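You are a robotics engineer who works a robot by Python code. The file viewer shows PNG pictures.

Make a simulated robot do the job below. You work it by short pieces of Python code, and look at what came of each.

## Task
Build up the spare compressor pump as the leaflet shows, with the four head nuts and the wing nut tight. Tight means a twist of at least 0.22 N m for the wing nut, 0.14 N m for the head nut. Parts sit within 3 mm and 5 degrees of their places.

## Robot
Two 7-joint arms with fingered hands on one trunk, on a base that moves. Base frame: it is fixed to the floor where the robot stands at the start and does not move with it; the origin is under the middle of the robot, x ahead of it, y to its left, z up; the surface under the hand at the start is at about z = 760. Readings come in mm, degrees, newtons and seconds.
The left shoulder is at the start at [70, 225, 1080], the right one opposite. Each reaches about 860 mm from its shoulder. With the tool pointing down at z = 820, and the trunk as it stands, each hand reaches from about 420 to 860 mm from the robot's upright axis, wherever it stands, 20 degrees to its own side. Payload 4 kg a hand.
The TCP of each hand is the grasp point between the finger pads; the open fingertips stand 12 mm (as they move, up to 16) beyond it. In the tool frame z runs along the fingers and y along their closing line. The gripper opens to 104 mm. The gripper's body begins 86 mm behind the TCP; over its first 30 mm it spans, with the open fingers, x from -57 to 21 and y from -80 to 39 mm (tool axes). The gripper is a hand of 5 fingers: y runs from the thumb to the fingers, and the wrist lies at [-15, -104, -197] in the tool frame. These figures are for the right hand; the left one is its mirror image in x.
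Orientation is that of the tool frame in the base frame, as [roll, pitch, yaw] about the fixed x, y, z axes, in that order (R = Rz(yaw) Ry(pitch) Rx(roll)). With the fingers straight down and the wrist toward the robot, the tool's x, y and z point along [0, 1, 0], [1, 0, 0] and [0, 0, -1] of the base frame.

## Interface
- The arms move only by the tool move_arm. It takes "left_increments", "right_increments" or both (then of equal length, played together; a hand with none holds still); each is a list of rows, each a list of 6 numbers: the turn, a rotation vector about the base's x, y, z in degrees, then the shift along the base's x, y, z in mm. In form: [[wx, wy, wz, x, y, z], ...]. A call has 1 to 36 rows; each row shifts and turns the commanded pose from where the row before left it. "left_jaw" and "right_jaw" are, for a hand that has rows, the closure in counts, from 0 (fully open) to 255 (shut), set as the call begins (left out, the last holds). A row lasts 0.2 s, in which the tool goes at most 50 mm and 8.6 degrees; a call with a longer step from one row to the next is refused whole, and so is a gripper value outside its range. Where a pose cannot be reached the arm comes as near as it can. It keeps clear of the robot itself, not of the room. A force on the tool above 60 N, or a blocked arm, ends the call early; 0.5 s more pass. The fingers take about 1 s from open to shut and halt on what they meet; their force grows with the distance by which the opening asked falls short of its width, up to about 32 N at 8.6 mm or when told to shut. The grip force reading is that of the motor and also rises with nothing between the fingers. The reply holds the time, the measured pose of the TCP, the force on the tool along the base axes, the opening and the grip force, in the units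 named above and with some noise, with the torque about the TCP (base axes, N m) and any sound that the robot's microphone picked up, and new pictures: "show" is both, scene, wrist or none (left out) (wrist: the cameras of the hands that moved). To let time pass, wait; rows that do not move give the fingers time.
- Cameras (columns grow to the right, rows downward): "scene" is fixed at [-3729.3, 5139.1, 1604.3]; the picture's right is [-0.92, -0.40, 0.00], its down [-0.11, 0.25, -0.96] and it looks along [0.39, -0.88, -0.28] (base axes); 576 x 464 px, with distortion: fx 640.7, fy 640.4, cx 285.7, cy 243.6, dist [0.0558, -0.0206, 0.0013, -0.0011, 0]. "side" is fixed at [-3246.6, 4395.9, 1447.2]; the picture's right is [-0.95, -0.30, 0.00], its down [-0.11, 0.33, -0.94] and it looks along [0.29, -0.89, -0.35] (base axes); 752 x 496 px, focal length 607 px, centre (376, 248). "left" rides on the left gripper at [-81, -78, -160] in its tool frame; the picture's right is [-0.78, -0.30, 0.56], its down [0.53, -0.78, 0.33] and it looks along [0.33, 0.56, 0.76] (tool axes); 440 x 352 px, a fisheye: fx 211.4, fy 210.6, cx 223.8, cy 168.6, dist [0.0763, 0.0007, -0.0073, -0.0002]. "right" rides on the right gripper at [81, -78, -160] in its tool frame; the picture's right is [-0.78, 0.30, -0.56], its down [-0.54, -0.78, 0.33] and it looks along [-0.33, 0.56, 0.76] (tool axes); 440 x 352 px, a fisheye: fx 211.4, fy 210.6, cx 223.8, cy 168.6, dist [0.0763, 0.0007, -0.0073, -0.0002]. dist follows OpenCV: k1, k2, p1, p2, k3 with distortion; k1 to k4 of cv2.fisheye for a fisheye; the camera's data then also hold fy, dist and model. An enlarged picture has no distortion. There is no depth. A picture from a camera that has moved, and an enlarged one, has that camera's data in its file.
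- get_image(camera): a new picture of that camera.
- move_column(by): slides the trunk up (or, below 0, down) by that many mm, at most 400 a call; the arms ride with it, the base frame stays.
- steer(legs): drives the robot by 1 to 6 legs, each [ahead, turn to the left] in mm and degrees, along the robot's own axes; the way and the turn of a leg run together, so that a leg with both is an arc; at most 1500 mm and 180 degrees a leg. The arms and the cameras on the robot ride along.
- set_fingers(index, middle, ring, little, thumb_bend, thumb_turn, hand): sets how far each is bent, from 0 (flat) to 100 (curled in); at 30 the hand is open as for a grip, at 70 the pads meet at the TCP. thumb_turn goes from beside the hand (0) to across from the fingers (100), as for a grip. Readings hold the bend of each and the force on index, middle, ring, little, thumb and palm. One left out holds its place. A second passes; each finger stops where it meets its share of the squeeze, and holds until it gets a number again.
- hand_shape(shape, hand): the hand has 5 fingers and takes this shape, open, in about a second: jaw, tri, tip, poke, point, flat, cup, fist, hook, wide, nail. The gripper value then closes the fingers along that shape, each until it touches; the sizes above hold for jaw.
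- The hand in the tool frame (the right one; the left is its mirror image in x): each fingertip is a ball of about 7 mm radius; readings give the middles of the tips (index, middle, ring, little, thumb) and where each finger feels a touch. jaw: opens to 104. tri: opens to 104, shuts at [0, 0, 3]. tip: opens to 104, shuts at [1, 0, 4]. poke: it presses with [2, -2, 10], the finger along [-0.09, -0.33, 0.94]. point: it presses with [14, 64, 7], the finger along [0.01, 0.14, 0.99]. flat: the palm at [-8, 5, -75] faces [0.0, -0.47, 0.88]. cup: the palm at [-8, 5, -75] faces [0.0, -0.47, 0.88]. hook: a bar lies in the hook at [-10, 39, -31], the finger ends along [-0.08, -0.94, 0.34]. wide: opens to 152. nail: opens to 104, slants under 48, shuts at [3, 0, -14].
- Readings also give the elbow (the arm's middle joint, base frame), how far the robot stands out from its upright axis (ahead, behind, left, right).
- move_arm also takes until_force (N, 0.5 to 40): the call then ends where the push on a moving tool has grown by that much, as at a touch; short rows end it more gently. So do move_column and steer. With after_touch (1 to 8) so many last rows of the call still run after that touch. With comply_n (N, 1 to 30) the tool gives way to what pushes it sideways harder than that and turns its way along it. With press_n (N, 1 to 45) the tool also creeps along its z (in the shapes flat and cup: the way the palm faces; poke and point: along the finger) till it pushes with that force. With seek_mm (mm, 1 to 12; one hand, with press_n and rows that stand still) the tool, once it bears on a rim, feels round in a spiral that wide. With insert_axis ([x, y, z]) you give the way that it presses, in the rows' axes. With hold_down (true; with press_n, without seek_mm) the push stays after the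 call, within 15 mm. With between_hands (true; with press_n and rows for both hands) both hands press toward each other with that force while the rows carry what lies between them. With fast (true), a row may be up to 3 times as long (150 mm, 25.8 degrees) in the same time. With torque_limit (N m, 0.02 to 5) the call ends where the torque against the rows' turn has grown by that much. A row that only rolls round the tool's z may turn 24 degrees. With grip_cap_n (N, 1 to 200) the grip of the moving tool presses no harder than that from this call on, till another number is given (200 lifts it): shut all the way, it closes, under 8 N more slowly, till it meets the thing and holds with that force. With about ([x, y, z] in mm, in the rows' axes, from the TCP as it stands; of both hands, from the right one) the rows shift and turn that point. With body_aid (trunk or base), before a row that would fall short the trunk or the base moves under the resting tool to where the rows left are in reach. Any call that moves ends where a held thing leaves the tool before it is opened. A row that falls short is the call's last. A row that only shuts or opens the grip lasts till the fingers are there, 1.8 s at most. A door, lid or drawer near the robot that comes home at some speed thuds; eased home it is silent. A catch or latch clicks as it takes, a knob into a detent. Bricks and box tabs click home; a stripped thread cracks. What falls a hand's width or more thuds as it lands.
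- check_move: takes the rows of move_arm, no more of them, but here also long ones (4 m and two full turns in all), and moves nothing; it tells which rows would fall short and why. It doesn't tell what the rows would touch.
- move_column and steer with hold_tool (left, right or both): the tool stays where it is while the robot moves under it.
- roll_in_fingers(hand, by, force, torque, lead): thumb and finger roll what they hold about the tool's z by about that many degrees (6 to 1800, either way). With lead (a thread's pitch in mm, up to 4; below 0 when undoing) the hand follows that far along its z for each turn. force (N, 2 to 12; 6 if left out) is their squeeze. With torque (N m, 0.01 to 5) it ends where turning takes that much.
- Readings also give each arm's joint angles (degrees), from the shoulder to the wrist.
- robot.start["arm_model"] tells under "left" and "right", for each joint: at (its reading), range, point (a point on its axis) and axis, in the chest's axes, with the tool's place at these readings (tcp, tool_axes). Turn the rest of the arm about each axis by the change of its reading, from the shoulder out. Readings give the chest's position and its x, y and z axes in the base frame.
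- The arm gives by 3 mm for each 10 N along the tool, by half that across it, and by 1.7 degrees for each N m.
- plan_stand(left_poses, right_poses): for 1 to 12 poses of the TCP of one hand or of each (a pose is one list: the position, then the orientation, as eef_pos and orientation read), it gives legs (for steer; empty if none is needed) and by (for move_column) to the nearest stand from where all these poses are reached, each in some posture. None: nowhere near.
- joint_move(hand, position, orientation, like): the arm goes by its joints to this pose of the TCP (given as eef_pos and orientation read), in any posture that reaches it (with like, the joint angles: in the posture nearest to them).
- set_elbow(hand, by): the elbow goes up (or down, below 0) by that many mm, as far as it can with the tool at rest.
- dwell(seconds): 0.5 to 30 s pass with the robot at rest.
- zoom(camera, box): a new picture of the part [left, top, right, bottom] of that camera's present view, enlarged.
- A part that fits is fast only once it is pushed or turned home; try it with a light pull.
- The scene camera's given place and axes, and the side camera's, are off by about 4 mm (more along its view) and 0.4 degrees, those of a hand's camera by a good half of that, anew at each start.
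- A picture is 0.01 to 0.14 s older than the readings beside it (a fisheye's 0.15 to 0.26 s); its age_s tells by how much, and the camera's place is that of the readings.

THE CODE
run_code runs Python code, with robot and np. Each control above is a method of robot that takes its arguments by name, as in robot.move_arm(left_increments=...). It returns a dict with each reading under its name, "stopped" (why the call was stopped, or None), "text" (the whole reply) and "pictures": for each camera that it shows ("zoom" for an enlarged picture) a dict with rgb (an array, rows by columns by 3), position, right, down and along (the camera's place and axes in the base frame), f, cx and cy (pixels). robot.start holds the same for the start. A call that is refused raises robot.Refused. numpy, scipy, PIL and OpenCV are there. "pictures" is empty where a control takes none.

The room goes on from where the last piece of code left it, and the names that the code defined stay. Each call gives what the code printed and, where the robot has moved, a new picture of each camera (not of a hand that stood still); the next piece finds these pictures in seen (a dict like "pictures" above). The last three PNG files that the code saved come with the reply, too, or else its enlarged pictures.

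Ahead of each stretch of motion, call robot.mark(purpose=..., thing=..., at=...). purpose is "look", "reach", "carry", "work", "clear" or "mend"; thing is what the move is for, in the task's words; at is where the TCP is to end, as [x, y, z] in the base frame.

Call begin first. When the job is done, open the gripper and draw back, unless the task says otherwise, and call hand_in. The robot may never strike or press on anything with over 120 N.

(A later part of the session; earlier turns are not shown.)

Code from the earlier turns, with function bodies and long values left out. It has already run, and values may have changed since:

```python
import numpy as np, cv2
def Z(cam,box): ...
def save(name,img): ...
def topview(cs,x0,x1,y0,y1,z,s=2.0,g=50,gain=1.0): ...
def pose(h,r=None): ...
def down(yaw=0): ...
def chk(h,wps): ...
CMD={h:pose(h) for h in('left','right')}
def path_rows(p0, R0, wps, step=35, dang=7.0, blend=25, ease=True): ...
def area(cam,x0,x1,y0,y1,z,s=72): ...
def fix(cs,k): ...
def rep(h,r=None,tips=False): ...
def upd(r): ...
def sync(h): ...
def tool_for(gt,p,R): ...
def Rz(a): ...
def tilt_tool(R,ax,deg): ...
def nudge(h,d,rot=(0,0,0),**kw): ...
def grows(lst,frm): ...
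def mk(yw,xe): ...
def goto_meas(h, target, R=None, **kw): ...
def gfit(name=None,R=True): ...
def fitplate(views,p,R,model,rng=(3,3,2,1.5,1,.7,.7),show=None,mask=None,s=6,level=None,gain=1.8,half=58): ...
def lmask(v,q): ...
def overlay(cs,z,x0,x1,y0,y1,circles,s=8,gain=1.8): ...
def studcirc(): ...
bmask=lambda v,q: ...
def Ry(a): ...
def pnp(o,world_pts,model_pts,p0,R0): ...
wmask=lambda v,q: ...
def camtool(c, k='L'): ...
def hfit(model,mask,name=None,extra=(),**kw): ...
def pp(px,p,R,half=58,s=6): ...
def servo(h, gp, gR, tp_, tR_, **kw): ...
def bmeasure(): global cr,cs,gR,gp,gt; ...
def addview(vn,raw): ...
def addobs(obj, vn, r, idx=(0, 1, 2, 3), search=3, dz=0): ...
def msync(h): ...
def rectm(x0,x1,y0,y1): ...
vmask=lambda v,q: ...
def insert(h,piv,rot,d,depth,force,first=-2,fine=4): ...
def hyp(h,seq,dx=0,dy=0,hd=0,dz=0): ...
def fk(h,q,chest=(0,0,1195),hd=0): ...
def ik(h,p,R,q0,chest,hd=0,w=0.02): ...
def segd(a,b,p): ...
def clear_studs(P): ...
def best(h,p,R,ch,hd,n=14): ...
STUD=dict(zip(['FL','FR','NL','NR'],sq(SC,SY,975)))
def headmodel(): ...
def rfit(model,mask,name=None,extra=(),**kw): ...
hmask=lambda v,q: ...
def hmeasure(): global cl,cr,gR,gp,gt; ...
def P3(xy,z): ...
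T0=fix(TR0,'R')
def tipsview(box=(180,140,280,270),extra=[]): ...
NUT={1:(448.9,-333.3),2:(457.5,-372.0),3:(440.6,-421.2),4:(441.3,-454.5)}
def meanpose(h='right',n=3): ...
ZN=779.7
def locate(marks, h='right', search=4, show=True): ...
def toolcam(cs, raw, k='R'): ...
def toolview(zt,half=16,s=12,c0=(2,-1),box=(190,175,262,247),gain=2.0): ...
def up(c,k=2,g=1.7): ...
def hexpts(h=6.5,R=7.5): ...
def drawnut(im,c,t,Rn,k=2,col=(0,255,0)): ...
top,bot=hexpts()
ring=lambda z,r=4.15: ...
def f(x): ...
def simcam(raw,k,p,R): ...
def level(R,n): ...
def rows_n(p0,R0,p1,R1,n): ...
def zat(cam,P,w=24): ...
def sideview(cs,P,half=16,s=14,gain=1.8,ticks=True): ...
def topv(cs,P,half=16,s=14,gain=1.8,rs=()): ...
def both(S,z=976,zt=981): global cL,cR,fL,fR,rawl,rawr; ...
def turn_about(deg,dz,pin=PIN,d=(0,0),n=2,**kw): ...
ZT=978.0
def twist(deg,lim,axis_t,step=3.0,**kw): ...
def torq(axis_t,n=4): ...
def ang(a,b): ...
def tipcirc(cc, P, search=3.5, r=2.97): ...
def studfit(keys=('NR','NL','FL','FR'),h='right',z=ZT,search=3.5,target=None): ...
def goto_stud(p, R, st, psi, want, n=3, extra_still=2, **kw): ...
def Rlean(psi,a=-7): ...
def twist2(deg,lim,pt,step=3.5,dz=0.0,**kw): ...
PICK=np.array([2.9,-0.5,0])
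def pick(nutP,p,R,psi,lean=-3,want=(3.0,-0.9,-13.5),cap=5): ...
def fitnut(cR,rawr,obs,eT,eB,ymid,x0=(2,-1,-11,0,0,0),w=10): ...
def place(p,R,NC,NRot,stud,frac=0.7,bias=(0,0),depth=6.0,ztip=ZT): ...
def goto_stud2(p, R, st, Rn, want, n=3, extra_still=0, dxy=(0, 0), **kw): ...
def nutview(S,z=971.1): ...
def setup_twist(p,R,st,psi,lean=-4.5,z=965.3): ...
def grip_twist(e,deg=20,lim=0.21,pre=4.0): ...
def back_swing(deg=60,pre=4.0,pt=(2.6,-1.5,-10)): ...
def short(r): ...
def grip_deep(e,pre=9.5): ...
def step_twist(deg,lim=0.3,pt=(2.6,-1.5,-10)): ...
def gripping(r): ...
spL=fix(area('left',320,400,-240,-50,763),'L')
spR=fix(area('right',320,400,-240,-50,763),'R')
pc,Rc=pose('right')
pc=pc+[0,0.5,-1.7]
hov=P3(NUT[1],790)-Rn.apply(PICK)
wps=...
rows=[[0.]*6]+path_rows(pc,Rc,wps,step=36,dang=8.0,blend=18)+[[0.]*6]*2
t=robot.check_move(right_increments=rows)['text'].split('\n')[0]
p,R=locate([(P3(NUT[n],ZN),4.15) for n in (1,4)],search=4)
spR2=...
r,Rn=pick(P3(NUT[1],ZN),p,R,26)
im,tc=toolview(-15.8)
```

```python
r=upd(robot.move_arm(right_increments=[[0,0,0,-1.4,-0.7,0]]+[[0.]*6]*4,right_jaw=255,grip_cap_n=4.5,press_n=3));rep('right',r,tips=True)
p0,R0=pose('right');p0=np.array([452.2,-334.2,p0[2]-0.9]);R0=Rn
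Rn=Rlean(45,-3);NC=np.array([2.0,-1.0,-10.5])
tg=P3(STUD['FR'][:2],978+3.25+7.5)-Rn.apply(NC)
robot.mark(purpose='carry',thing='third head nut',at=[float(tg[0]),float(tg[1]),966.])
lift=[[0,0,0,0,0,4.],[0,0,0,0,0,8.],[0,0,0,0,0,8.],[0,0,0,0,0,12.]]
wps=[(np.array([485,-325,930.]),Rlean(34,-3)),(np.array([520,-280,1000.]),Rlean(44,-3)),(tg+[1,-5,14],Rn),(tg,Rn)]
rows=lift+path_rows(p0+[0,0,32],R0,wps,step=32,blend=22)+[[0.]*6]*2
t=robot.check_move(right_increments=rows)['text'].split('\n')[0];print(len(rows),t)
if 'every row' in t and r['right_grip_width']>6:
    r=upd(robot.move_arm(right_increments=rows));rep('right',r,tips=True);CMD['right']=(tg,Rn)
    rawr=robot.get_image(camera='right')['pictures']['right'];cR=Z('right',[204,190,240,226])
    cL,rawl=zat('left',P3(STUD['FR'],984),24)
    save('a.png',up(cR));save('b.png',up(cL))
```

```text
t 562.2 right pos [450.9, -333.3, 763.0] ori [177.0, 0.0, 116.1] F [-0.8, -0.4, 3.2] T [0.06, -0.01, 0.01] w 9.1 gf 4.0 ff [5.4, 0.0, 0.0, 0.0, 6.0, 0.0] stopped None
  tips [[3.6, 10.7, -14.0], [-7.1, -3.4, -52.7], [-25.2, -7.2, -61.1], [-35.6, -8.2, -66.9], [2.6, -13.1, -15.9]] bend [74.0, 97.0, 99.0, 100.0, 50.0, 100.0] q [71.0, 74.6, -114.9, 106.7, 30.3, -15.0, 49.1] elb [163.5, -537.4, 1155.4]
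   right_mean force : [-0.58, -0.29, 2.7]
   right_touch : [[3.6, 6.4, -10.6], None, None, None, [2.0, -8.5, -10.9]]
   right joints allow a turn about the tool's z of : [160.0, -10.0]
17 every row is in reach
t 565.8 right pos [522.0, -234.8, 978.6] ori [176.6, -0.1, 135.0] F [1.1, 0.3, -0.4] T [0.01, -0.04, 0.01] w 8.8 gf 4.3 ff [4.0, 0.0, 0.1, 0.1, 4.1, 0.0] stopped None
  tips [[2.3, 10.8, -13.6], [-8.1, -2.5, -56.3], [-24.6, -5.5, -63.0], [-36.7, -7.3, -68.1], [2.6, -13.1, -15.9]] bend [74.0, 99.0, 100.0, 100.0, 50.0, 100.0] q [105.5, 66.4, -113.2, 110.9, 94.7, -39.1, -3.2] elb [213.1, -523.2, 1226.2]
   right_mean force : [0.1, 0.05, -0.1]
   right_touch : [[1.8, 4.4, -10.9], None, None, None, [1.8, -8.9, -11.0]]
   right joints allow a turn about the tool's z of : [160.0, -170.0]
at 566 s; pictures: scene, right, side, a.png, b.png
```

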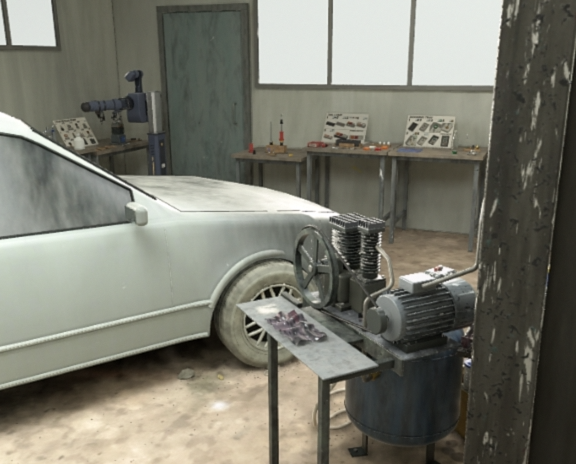

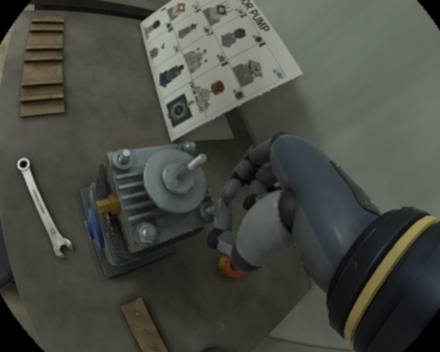

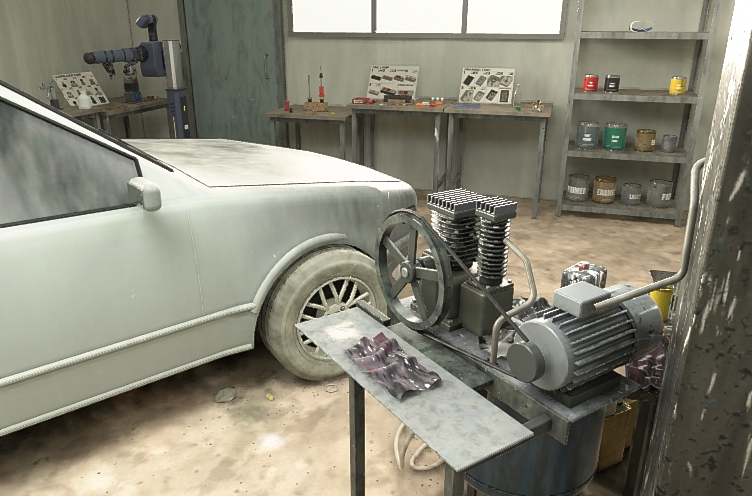

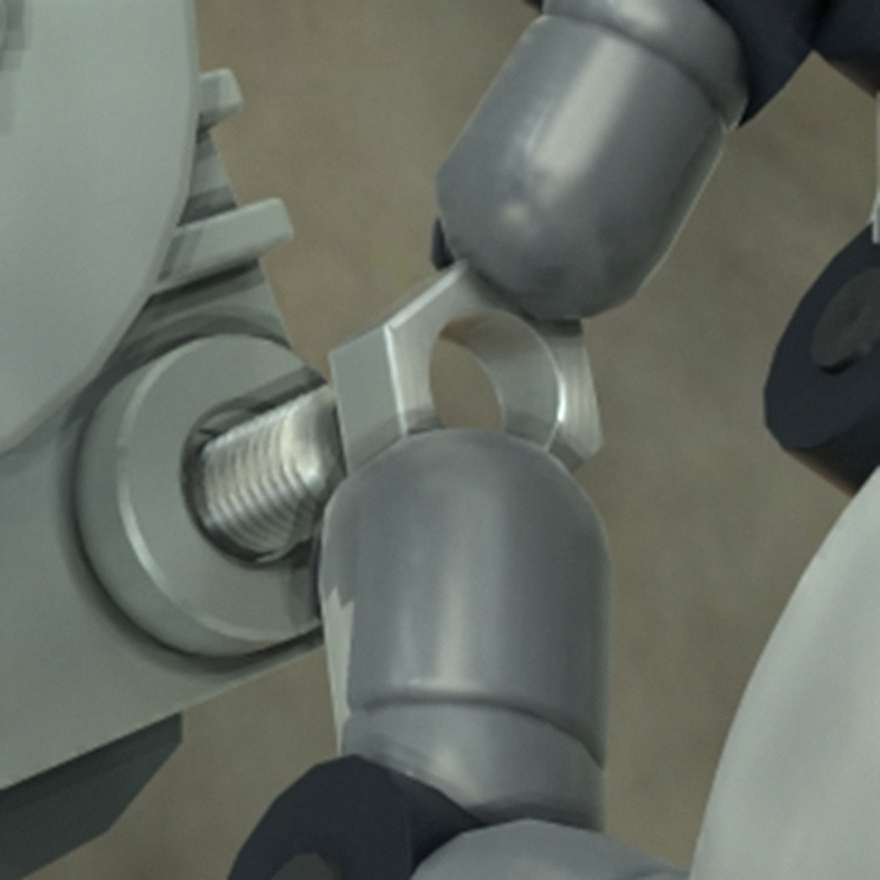

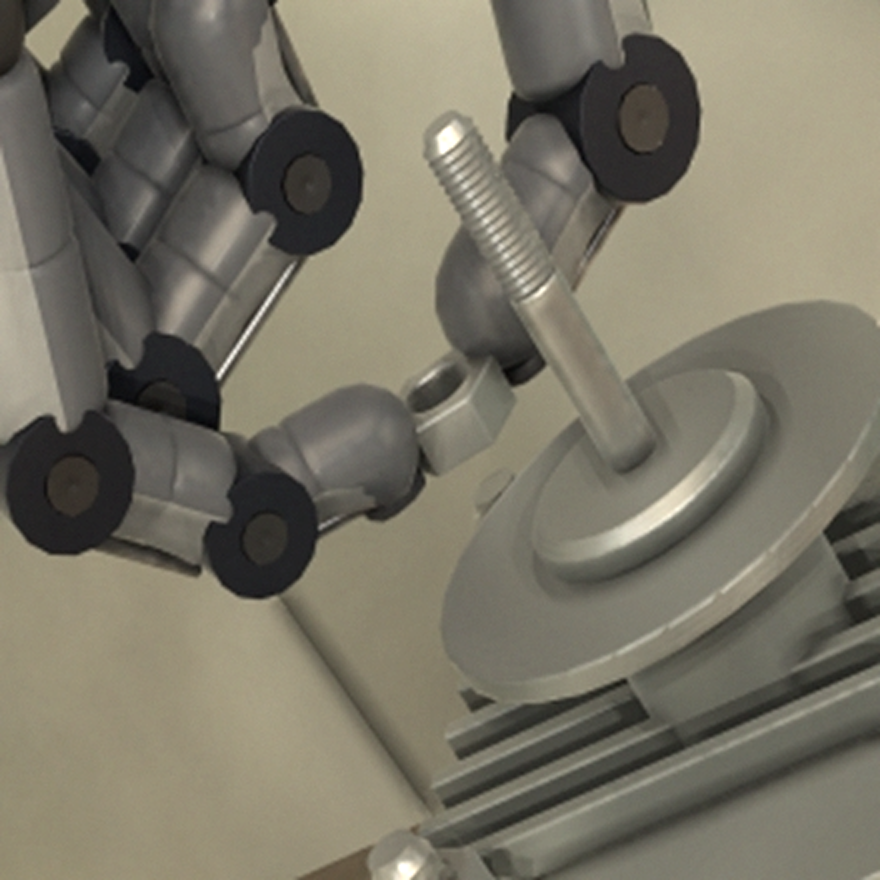

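```python
NC,NRot=fitnut(cR,rawr,[(top[0],(387,323)),(top[1],(466,257)),(top[2],(581,320)),(top[3],(602,446)),(bot[0],(329,356))],
   [(429,375),(443,330),(485,308),(535,332),(559,390),(550,440)],[(447,343),(485,372),(505,420)],-1.2)
p,R,st=studfit(('NR','NL'),target='FR')
print('nut centre',p+R.apply(NC),'bottom',p+R.apply(NC+NRot.apply([0,0,3.25])),'axis',R.apply(NRot.apply([0,0,1])).round(3),STUD['FR'])
S=STUD['FR'];a,ex=sideview(fix([cL],'L'),P3(S,983),half=14,s=22);print(ex);save('b.png',a)
```

```text
nut [  2.3  -1.  -11.4   0.9  -5.3  -0.4] res [-5.  0.  6. -3.  1. -5.  5.  0. -1. -1.  0.  2.  4.  2.  1.  3.  3.  1.
  3.  2.] axis [-0.09 -0.01  1.  ]
studfit rec [ 521.5 -234.7  977.6] corr [-1.11  0.36  0.62 -0.06] res 0.06 [[0.9, -0.3], [0.9, -0.6]]
 true TCP [ 520.4 -234.3  978.2] stud tip in tool [ 1.54 -0.48  0.21]
nut centre [ 517.6296612  -233.94196329  989.51711366] bottom [ 517.93332871 -234.05120302  986.28317601] axis [ 0.093 -0.034 -0.995] [ 519.02855112 -233.55073795  975.        ]
[-0.88579656 -0.46407377  0.        ]
at 566 s; pictures: a.png, loc.png, b.png
```

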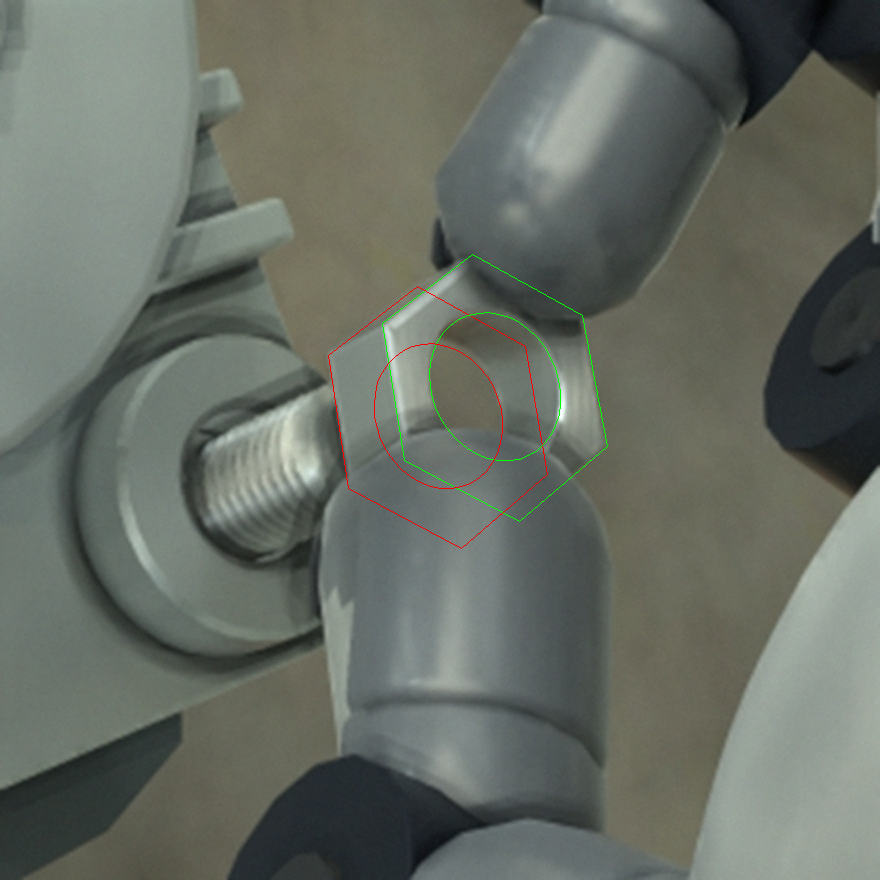

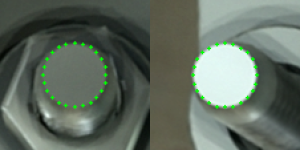

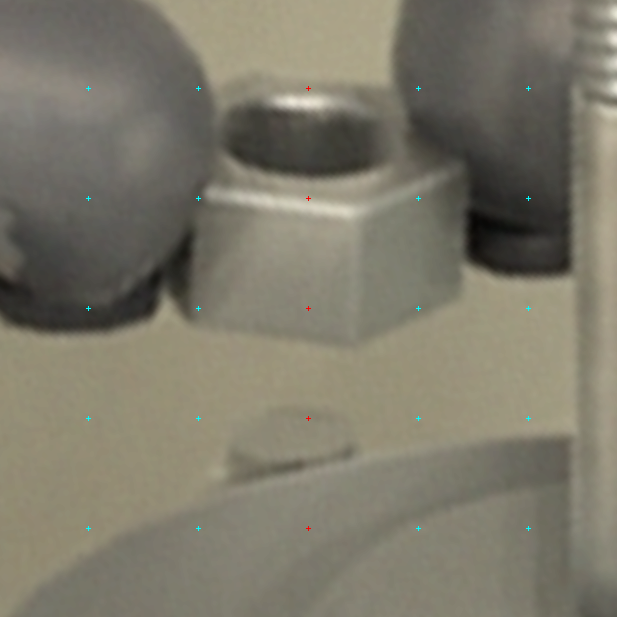

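```python
r=place(p,R,NC,NRot,STUD['FR'],bias=(-0.65,0),ztip=ZT+1,depth=5.5)
rawr=robot.get_image(camera='right')['pictures']['right'];cR=Z('right',[204,190,240,226]);cL,rawl=zat('left',P3(STUD['FR'],980),24)
a,ex=sideview(fix([cL],'L'),P3(S,980),half=14,s=22);save('a.png',up(cR));save('b.png',a)
```

```text
t 568.1 right pos [522.3, -233.0, 968.5] ori [178.6, -3.6, 134.9] F [0.4, -0.8, 0.2] T [0.0, 0.01, -0.02] w 6.1 gf 4.4 ff [4.3, 0.0, 0.1, 0.0, 3.7, 0.0] stopped stopped in row 9 (right hand): the force on the tool changed by as much as was asked; the commanded pose now lies on the row's line, as far along as the tool got
  tips [[3.5, 8.7, -12.8], [-8.1, -2.5, -56.3], [-26.0, -4.9, -62.8], [-35.1, -6.6, -68.3], [2.6, -13.1, -14.7]] bend [75.0, 99.0, 100.0, 100.0, 50.0, 100.0] q [103.4, 64.8, -112.4, 107.6, 100.0, -40.6, -6.3] elb [221.4, -515.8, 1221.8]
   right_touch : [[1.1, 5.3, -7.5], None, None, None, [-0.5, -8.0, -8.2]]
   right joints allow a turn about the tool's z of : [170.0, -170.0]
   stopped in row 9 (right hand) : the force on the tool changed by as much as was asked; the commanded pose now lies on the row's line, as far along as the tool got
cmd [ 521.5 -233.2  968.2]
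at 568 s; pictures: scene, right, side, a.png, b.png
```

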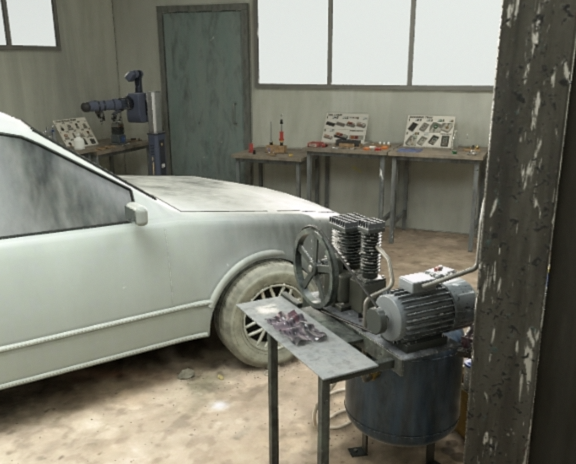

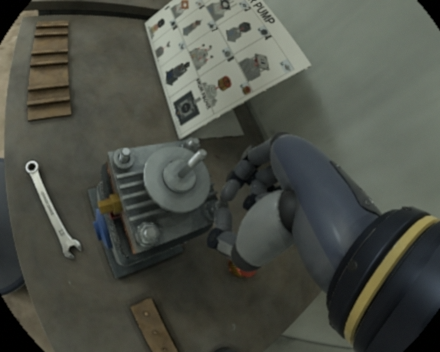

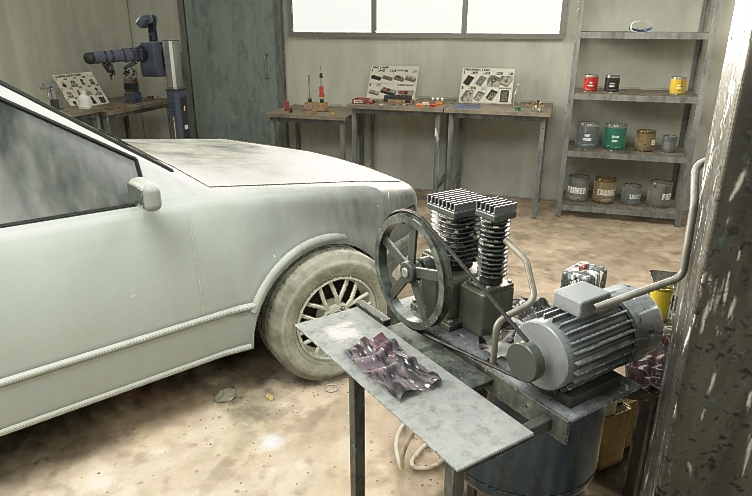

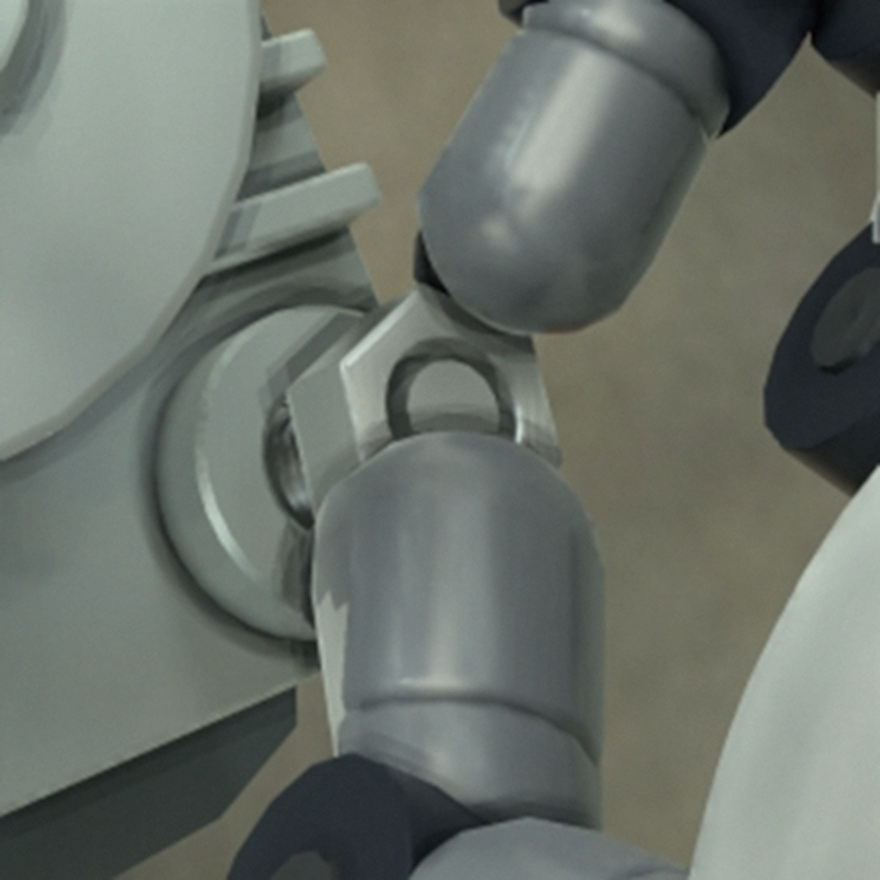

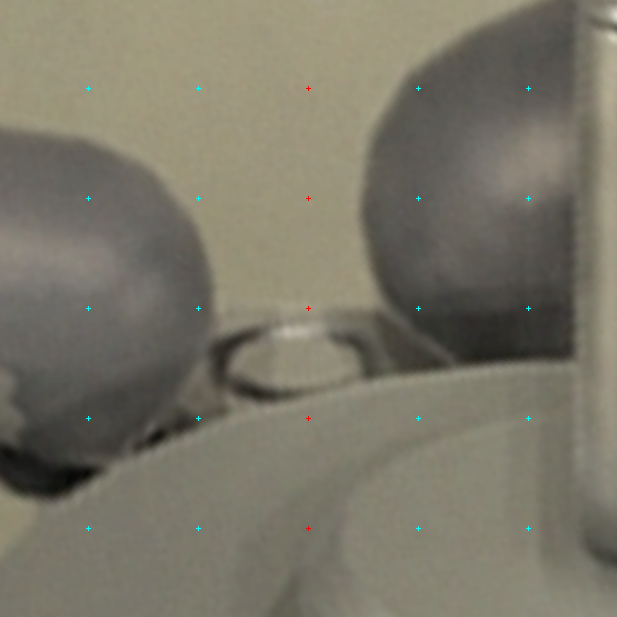

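```python
p,R,st=studfit(('NR','NL'),target='FR')
robot.mark(purpose='work',thing='third head nut',at=[521.,-235.,958.])
def to_roll(p,R,st,psi):
    Rn=down(psi);P=p+R.apply(st);tg=P-Rn.apply((2.5,-0.5,-13.3));pc,Rc=CMD['right'];tc=pc+(tg-p)
    rows=[[0.]*6]+rows_n(pc,Rc,tc,Rn,2)+[[0.]*6]*2
    r=upd(robot.move_arm(right_increments=rows,right_jaw=212,grip_cap_n=200));CMD['right']=(tc,Rn);rep('right',r);return r
r=to_roll(p,R,st,45)
p,R,st=studfit(('NR','NL','FR'),target='FR')
if np.linalg.norm(st-[2.5,-0.5,-13.3])<2.2:
    r=upd(robot.roll_in_fingers(hand='right',by=1100,lead=1.8));rep('right',r,tips=True);sync('right')
    p,R,st=studfit(('NR','NL','FR'),target='FR')
save('a.png',nutview(S))
```

```text
studfit rec [ 521.7 -235.1  968.1] corr [-0.58  1.47  0.05 -0.01] res 0.0 [[0.6, -1.5], [0.6, -1.5]]
 true TCP [ 521.2 -233.6  968.2] stud tip in tool [ 2.18 -1.24 -9.74]
t 569.9 right pos [521.5, -234.7, 963.6] ori [179.9, -0.3, 134.9] F [0.1, 0.1, -0.2] T [0.0, 0.03, 0.01] w 16.9 gf 0.1 ff [0.0, 0.0, 0.0, 0.0, 0.0, 0.0] stopped None
   right_mean force : [-0.07, 0.17, -0.24]
   right joints allow a turn about the tool's z of : [160.0, -170.0]
studfit rec [ 521.8 -235.5  962.7] corr [-0.89  0.76  0.84 -0.11] res 0.08 [[0.6, -0.7], [0.7, -1.1], [0.2, -0.9]]
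 true TCP [ 520.9 -234.8  963.6] stud tip in tool [  2.29  -0.59 -14.42]
t 623.8 right pos [522.0, -235.3, 959.1] ori [179.8, -0.2, 134.8] F [-0.7, 0.1, 0.7] T [-0.04, -0.01, 0.0] w 13.3 gf 0.1 ff [0.0, 0.0, 0.0, 0.0, 0.0, 0.0] stopped None
  tips [[9.1, 14.3, -13.2], [-9.1, -2.2, -50.8], [-24.9, -6.4, -58.3], [-36.9, -7.2, -65.0], [-1.7, -15.5, -15.2]] bend [73.0, 95.0, 97.0, 98.0, 50.0, 100.0] q [103.7, 64.2, -113.7, 109.3, 93.1, -40.2, -1.8] elb [226.7, -513.3, 1222.9]
   right_mean force : [0.1, 0.05, 0.12]
   fingers rolled : 1105.0
   strokes : 26
studfit rec [ 520.6 -235.7  958.7] corr [ 0.35  0.69 -0.32 -0.06] res 0.05 [[-0.3, -0.6], [-0.3, -0.5], [-0.1, -0.8]]
 true TCP [ 521.  -235.   958.4] stud tip in tool [  2.45  -0.43 -19.61]
at 624 s; pictures: scene, right, side, loc.png, a.png
```

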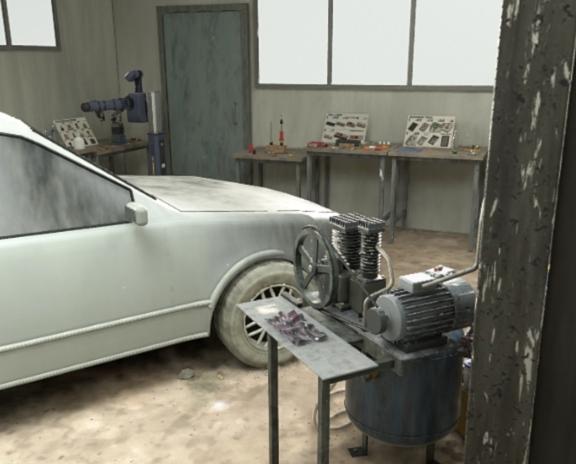

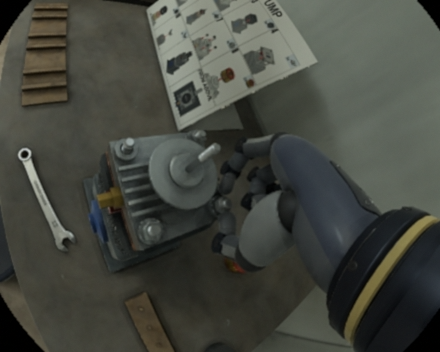

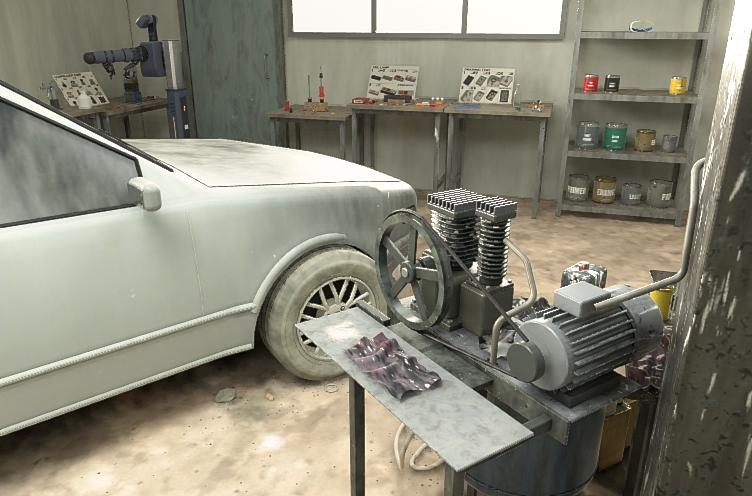

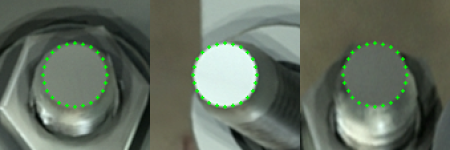

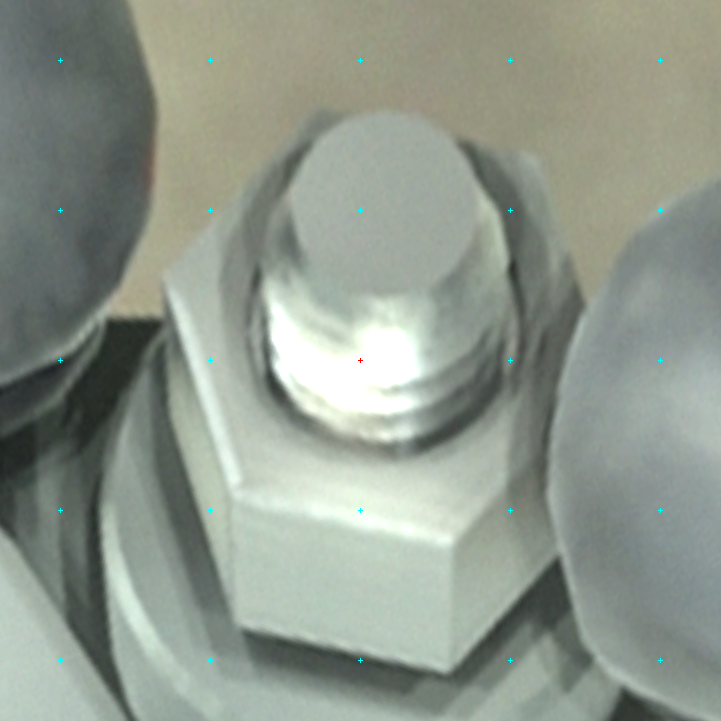

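```python
r=upd(robot.roll_in_fingers(hand='right',by=480,lead=0.7,force=8));rep('right',r,tips=True);sync('right')
p,R,st=studfit(('NR','NL','FR'),target='FR')
save('a.png',nutview(S))
```

```text
t 656.5 right pos [521.5, -235.2, 960.4] ori [179.8, -0.1, 134.8] F [-0.2, 0.0, 0.4] T [0.0, -0.01, 0.01] w 15.2 gf 0.1 ff [0.0, 0.1, 0.0, 0.0, 0.1, 0.0] stopped it turns too hard, or the strokes slip, at about 0.11 N m
  tips [[7.9, 14.9, -13.0], [-7.5, -3.2, -51.3], [-24.6, -5.2, -58.3], [-35.5, -7.1, -65.1], [-1.7, -15.5, -15.2]] bend [73.0, 95.0, 97.0, 98.0, 50.0, 100.0] q [103.7, 64.2, -113.5, 109.4, 93.3, -40.5, -1.8] elb [226.1, -514.4, 1222.4]
   right_mean force : [0.51, 0.7, 0.61]
   fingers rolled : 475.0
   strokes : 15
studfit rec [ 521.9 -235.9  960.3] corr [-1.26  0.81 -0.31 -0.02] res 0.09 [[1.4, -0.7], [1.3, -0.7], [1.6, -0.9]]
 true TCP [ 520.7 -235.1  960. ] stud tip in tool [  2.3   -0.07 -17.97]
at 656 s; pictures: scene, side, loc.png, a.png
```

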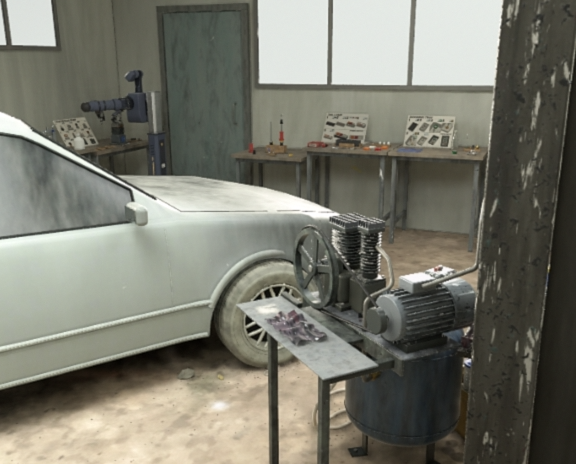

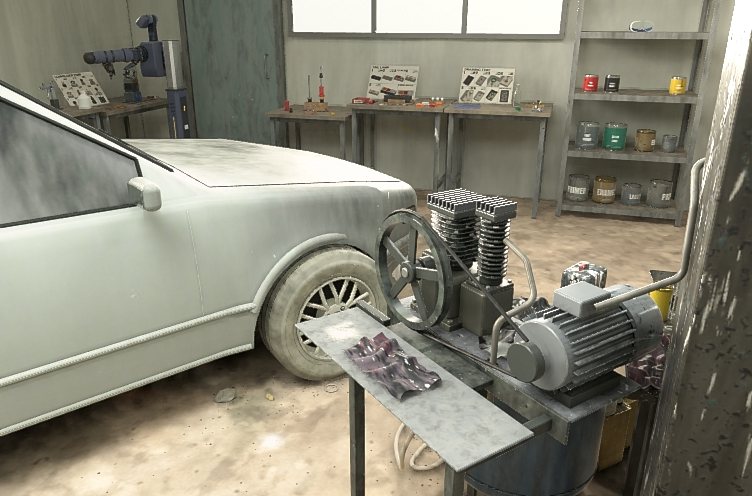

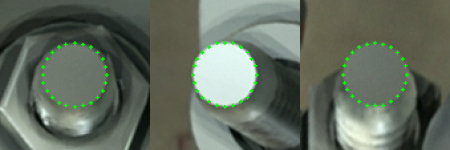

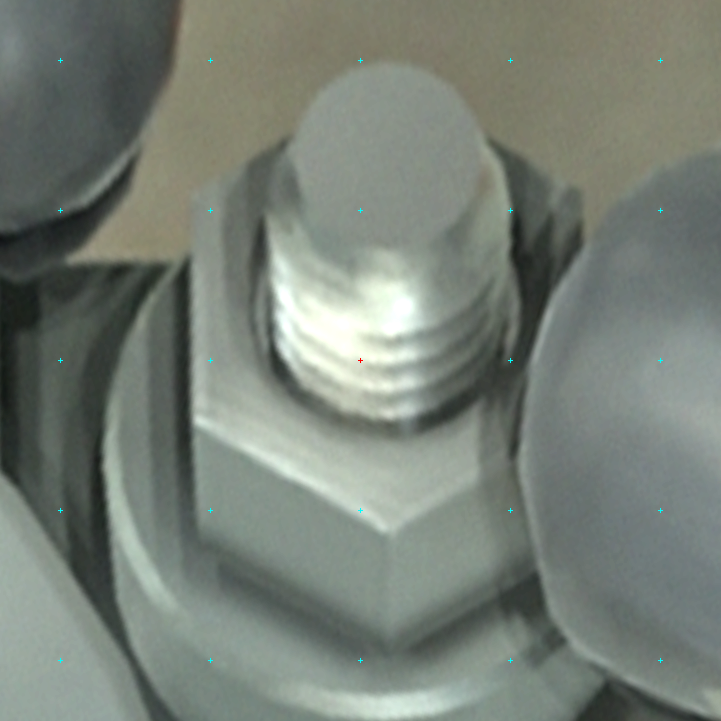

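```python
r=upd(robot.roll_in_fingers(hand='right',by=120,lead=0.5,force=12));rep('right',r,tips=True);sync('right')
p,R,st=studfit(('NR','NL','FR'),target='FR')
save('a.png',nutview(S))
```

```text
t 671.3 right pos [522.6, -235.0, 963.7] ori [179.8, -0.1, 134.8] F [0.3, -0.1, 0.4] T [0.0, 0.0, -0.02] w 15.7 gf 0.1 ff [0.0, 0.0, 0.0, 0.0, 0.0, 0.0] stopped it turns too hard, or the strokes slip, at about 0.25 N m
  tips [[9.1, 15.1, -12.5], [-7.6, -3.2, -52.1], [-24.6, -5.2, -58.3], [-37.8, -7.0, -65.3], [0.4, -14.7, -16.6]] bend [73.0, 96.0, 97.0, 98.0, 50.0, 100.0] q [104.0, 64.4, -113.2, 109.4, 93.6, -40.9, -1.9] elb [224.9, -516.0, 1223.3]
   right_mean force : [0.88, -0.47, 1.27]
   fingers rolled : 124.0
   strokes : 6
studfit rec [ 521.8 -236.3  963. ] corr [-1.3   0.95  0.34 -0.07] res 0.06 [[1.2, -0.9], [1.2, -1.1], [1.0, -1.0]]
 true TCP [ 520.5 -235.3  963.3] stud tip in tool [  2.36   0.17 -14.66]
at 671 s; pictures: scene, right, side, loc.png, a.png
```

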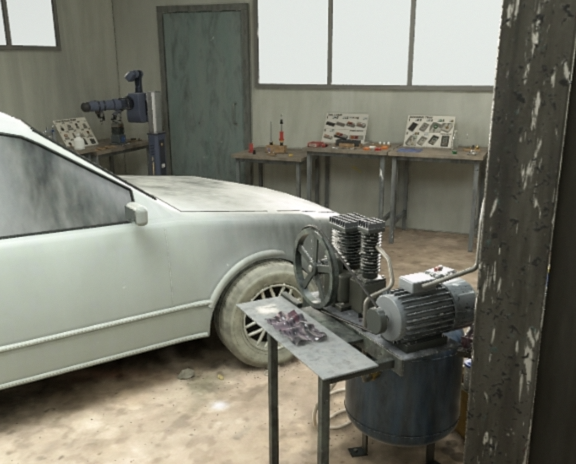

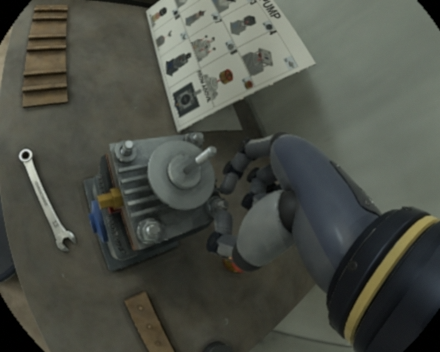

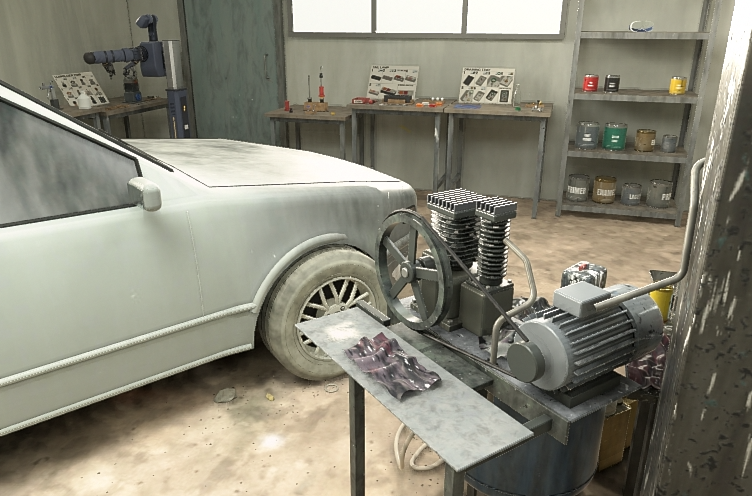

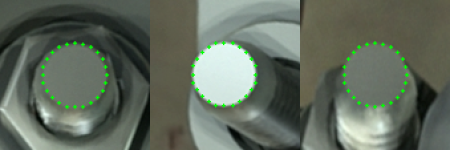

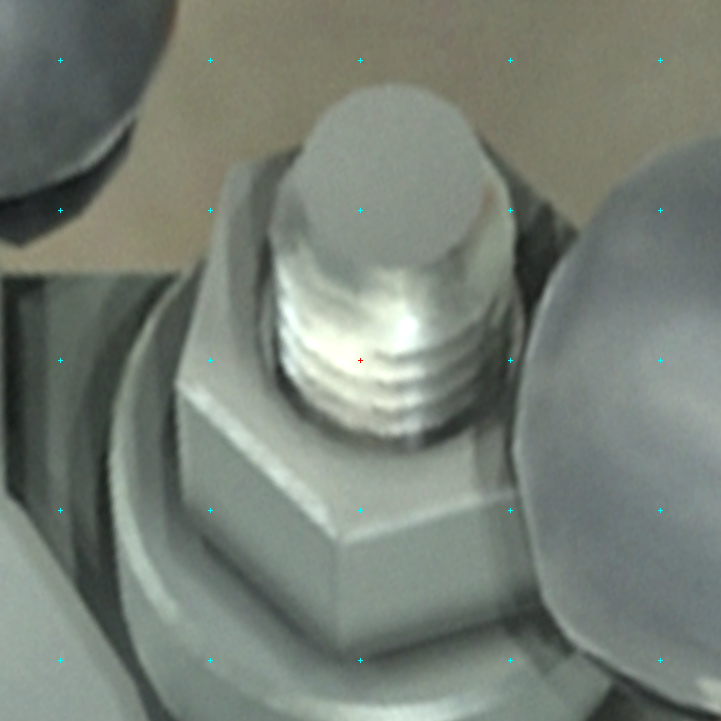

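```python
pc,Rc=pose('right');pc=pc+[-0.6,-0.2,0]
Rn=Rlean(150,-3);hov=P3(NUT[4],795)-Rn.apply(PICK)
wps=[(pc+[1,-1,26],Rc),(np.array([528,-290,990.]),down(62)),(np.array([480,-410,935.]),down(118)),(hov+[3,4,35],Rlean(146,-3)),(hov,Rn)]
rows=path_rows(pc,Rc,wps,step=36,dang=8.0,blend=18)+[[0.]*6]*2
t=robot.check_move(right_increments=rows)['text'].split('\n')[0];print(len(rows),t);print(np.round(rows[:4],1))
nxt=[(w[0],w[1]) for w in wps]+[(hov+[0,0,-32],Rn),(np.array([415,-400,930.]),down(165)),(np.array([392,-265,1000.]),down(195)),(np.array([410,-180,1000.]),down(215)),(P3(STUD['NL'],985),down(220)),(P3(STUD['NL'],957),down(220))]
print(chk('right',nxt)['text'].split('\n')[0])
```

```text
19 every row is in reach
[[  0.    0.    0.    0.4  -0.4  10.3]
 [ -0.    0.    2.3   1.2  -7.6  14. ]
 [ -0.1   0.    7.3   2.2 -22.9   1.8]
 [ -0.1   0.    7.7   0.9 -22.9  -1. ]]
every row is in reach
at 671 s; pictures: scene, side
```

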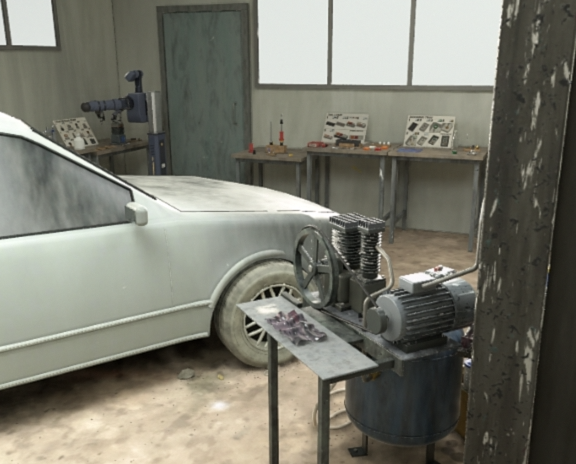

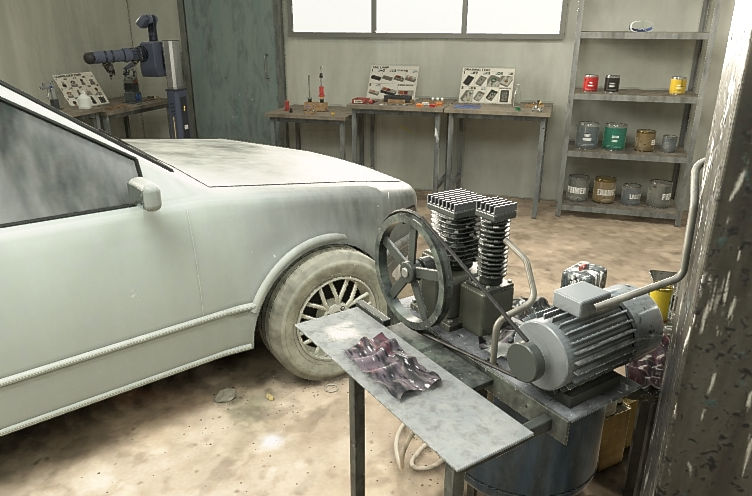

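```python
robot.mark(purpose='reach',thing='fourth head nut',at=[float(hov[0]),float(hov[1]),762.])
r=upd(robot.move_arm(right_increments=rows,right_jaw=199));rep('right',r,tips=True);CMD['right']=(hov,Rn)
rawW=robot.get_image(camera='right')['pictures']['right']
WN1=fix(area('right',430,470,-515,-440,[773,790]),'R')
p,R=locate([(P3(NUT[4],ZN),4.15)],search=4)
print(p,'nut in tool',R.inv().apply(P3(NUT[4],ZN)-p))
save('a.png',tipsview((120,150,300,330)))
save('b.png',np.vstack([topview(c,430,470,-520,-440,781,s=10,g=10,gain=1.6) for c in (T0,WN1)]))
```

```text
t 675.4 right pos [439.5, -452.3, 796.5] ori [176.6, -0.1, -120.0] F [0.1, 0.1, -0.8] T [-0.02, 0.04, 0.01] w 21.3 gf 0.0 ff [0.0, 0.1, 0.1, 0.1, 0.0, 0.0] stopped None
  tips [[1.5, 18.6, -12.5], [-8.4, -3.0, -46.2], [-25.1, -6.6, -55.9], [-35.7, -8.3, -61.5], [2.2, -18.9, -15.1]] bend [72.0, 93.0, 95.0, 96.0, 50.0, 100.0] q [76.6, 53.1, -109.2, 54.9, 120.3, -96.8, -153.6] elb [272.9, -479.3, 1135.7]
   right_mean force : [0.49, 0.04, -0.64]
   right joints allow a turn about the tool's z of : [120.0, -30.0]
locate: rec [ 439.  -451.3  795.8] corr [-0.32  1.31  0.  ] res [0.0] r [np.float64(4.19)]
[ 438.70376533 -450.00367515  795.78397308] nut in tool [ 2.56016993 -5.38113577 15.81582971]
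at 675 s; pictures: scene, right, side, loc.png, a.png, b.png
```

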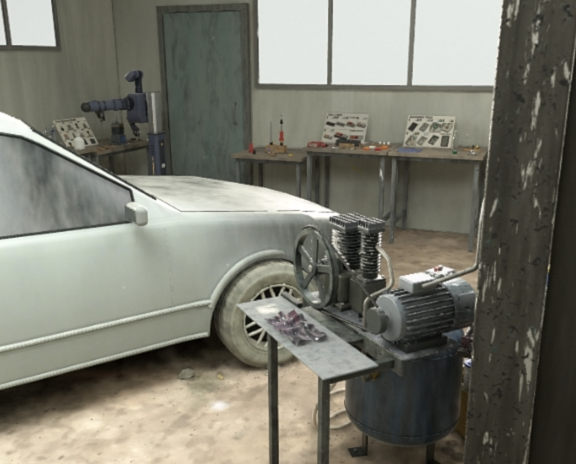

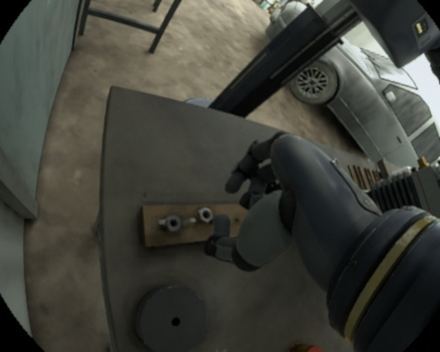

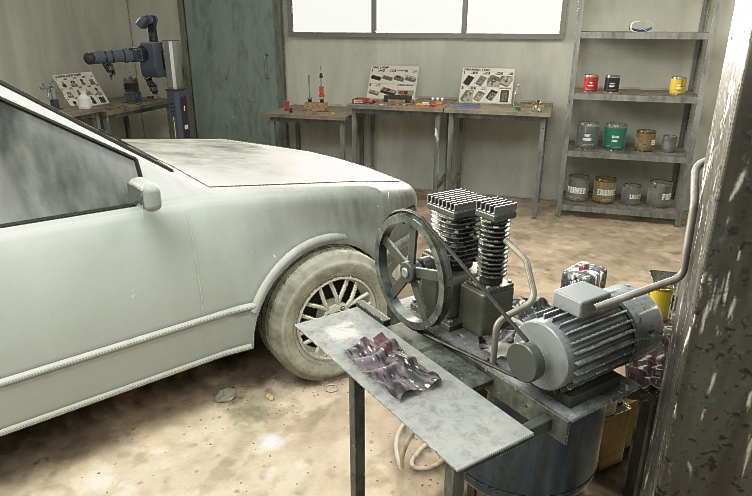

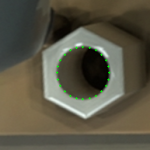

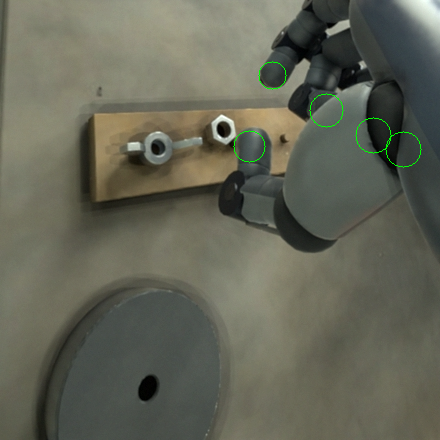

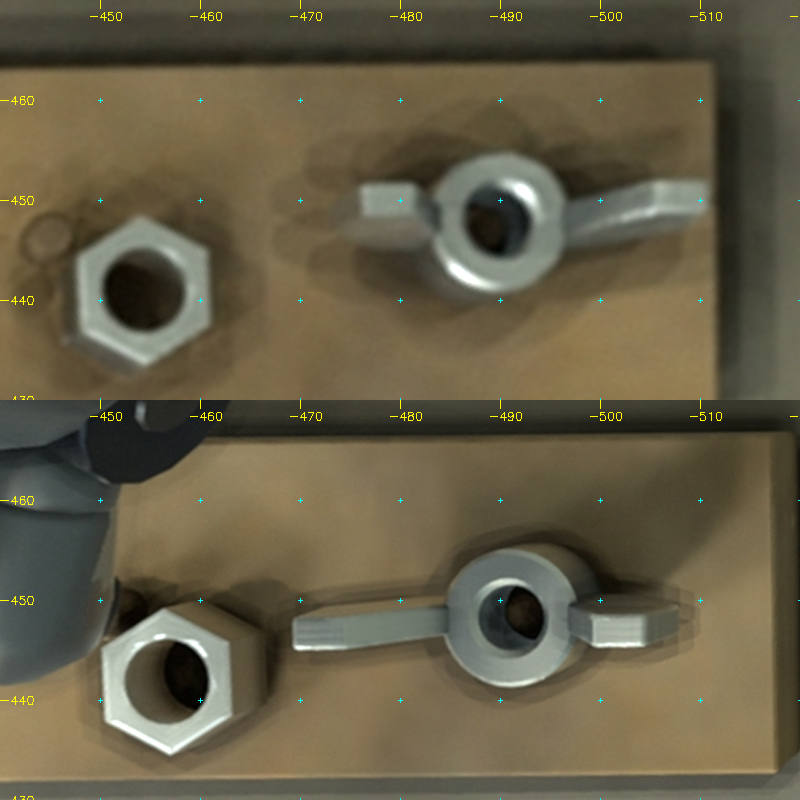

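```python
p=p+np.array([0.1,-0.55,1.0])
r,Rn=pick(P3(NUT[4],ZN),p,R,150)
im,tc=toolview(-15.8,half=20,s=12);save('a.png',im)
```

```text
t 676.9 right pos [443.5, -451.6, 765.9] ori [176.6, -0.1, -120.1] F [0.2, -0.3, -0.3] T [-0.02, -0.01, -0.03] w 21.3 gf 0.1 ff [0.0, 0.0, 0.0, 0.0, 0.1, 0.1] stopped None
   right joints allow a turn about the tool's z of : [120.0, -20.0]
t 678.2 right pos [443.3, -451.7, 764.1] ori [176.7, -0.1, -120.0] F [1.1, 0.0, 1.9] T [-0.03, -0.04, -0.01] w 22.7 gf 0.1 ff [0.0, 0.1, 0.0, 0.0, 2.9, 0.0] stopped None
   right_mean force : [-0.02, 0.19, 1.17]
   right_touch : [None, None, None, None, [-1.0, -20.3, -8.3]]
   right joints allow a turn about the tool's z of : [120.0, -20.0]
at 678 s; pictures: scene, right, side, a.png
```

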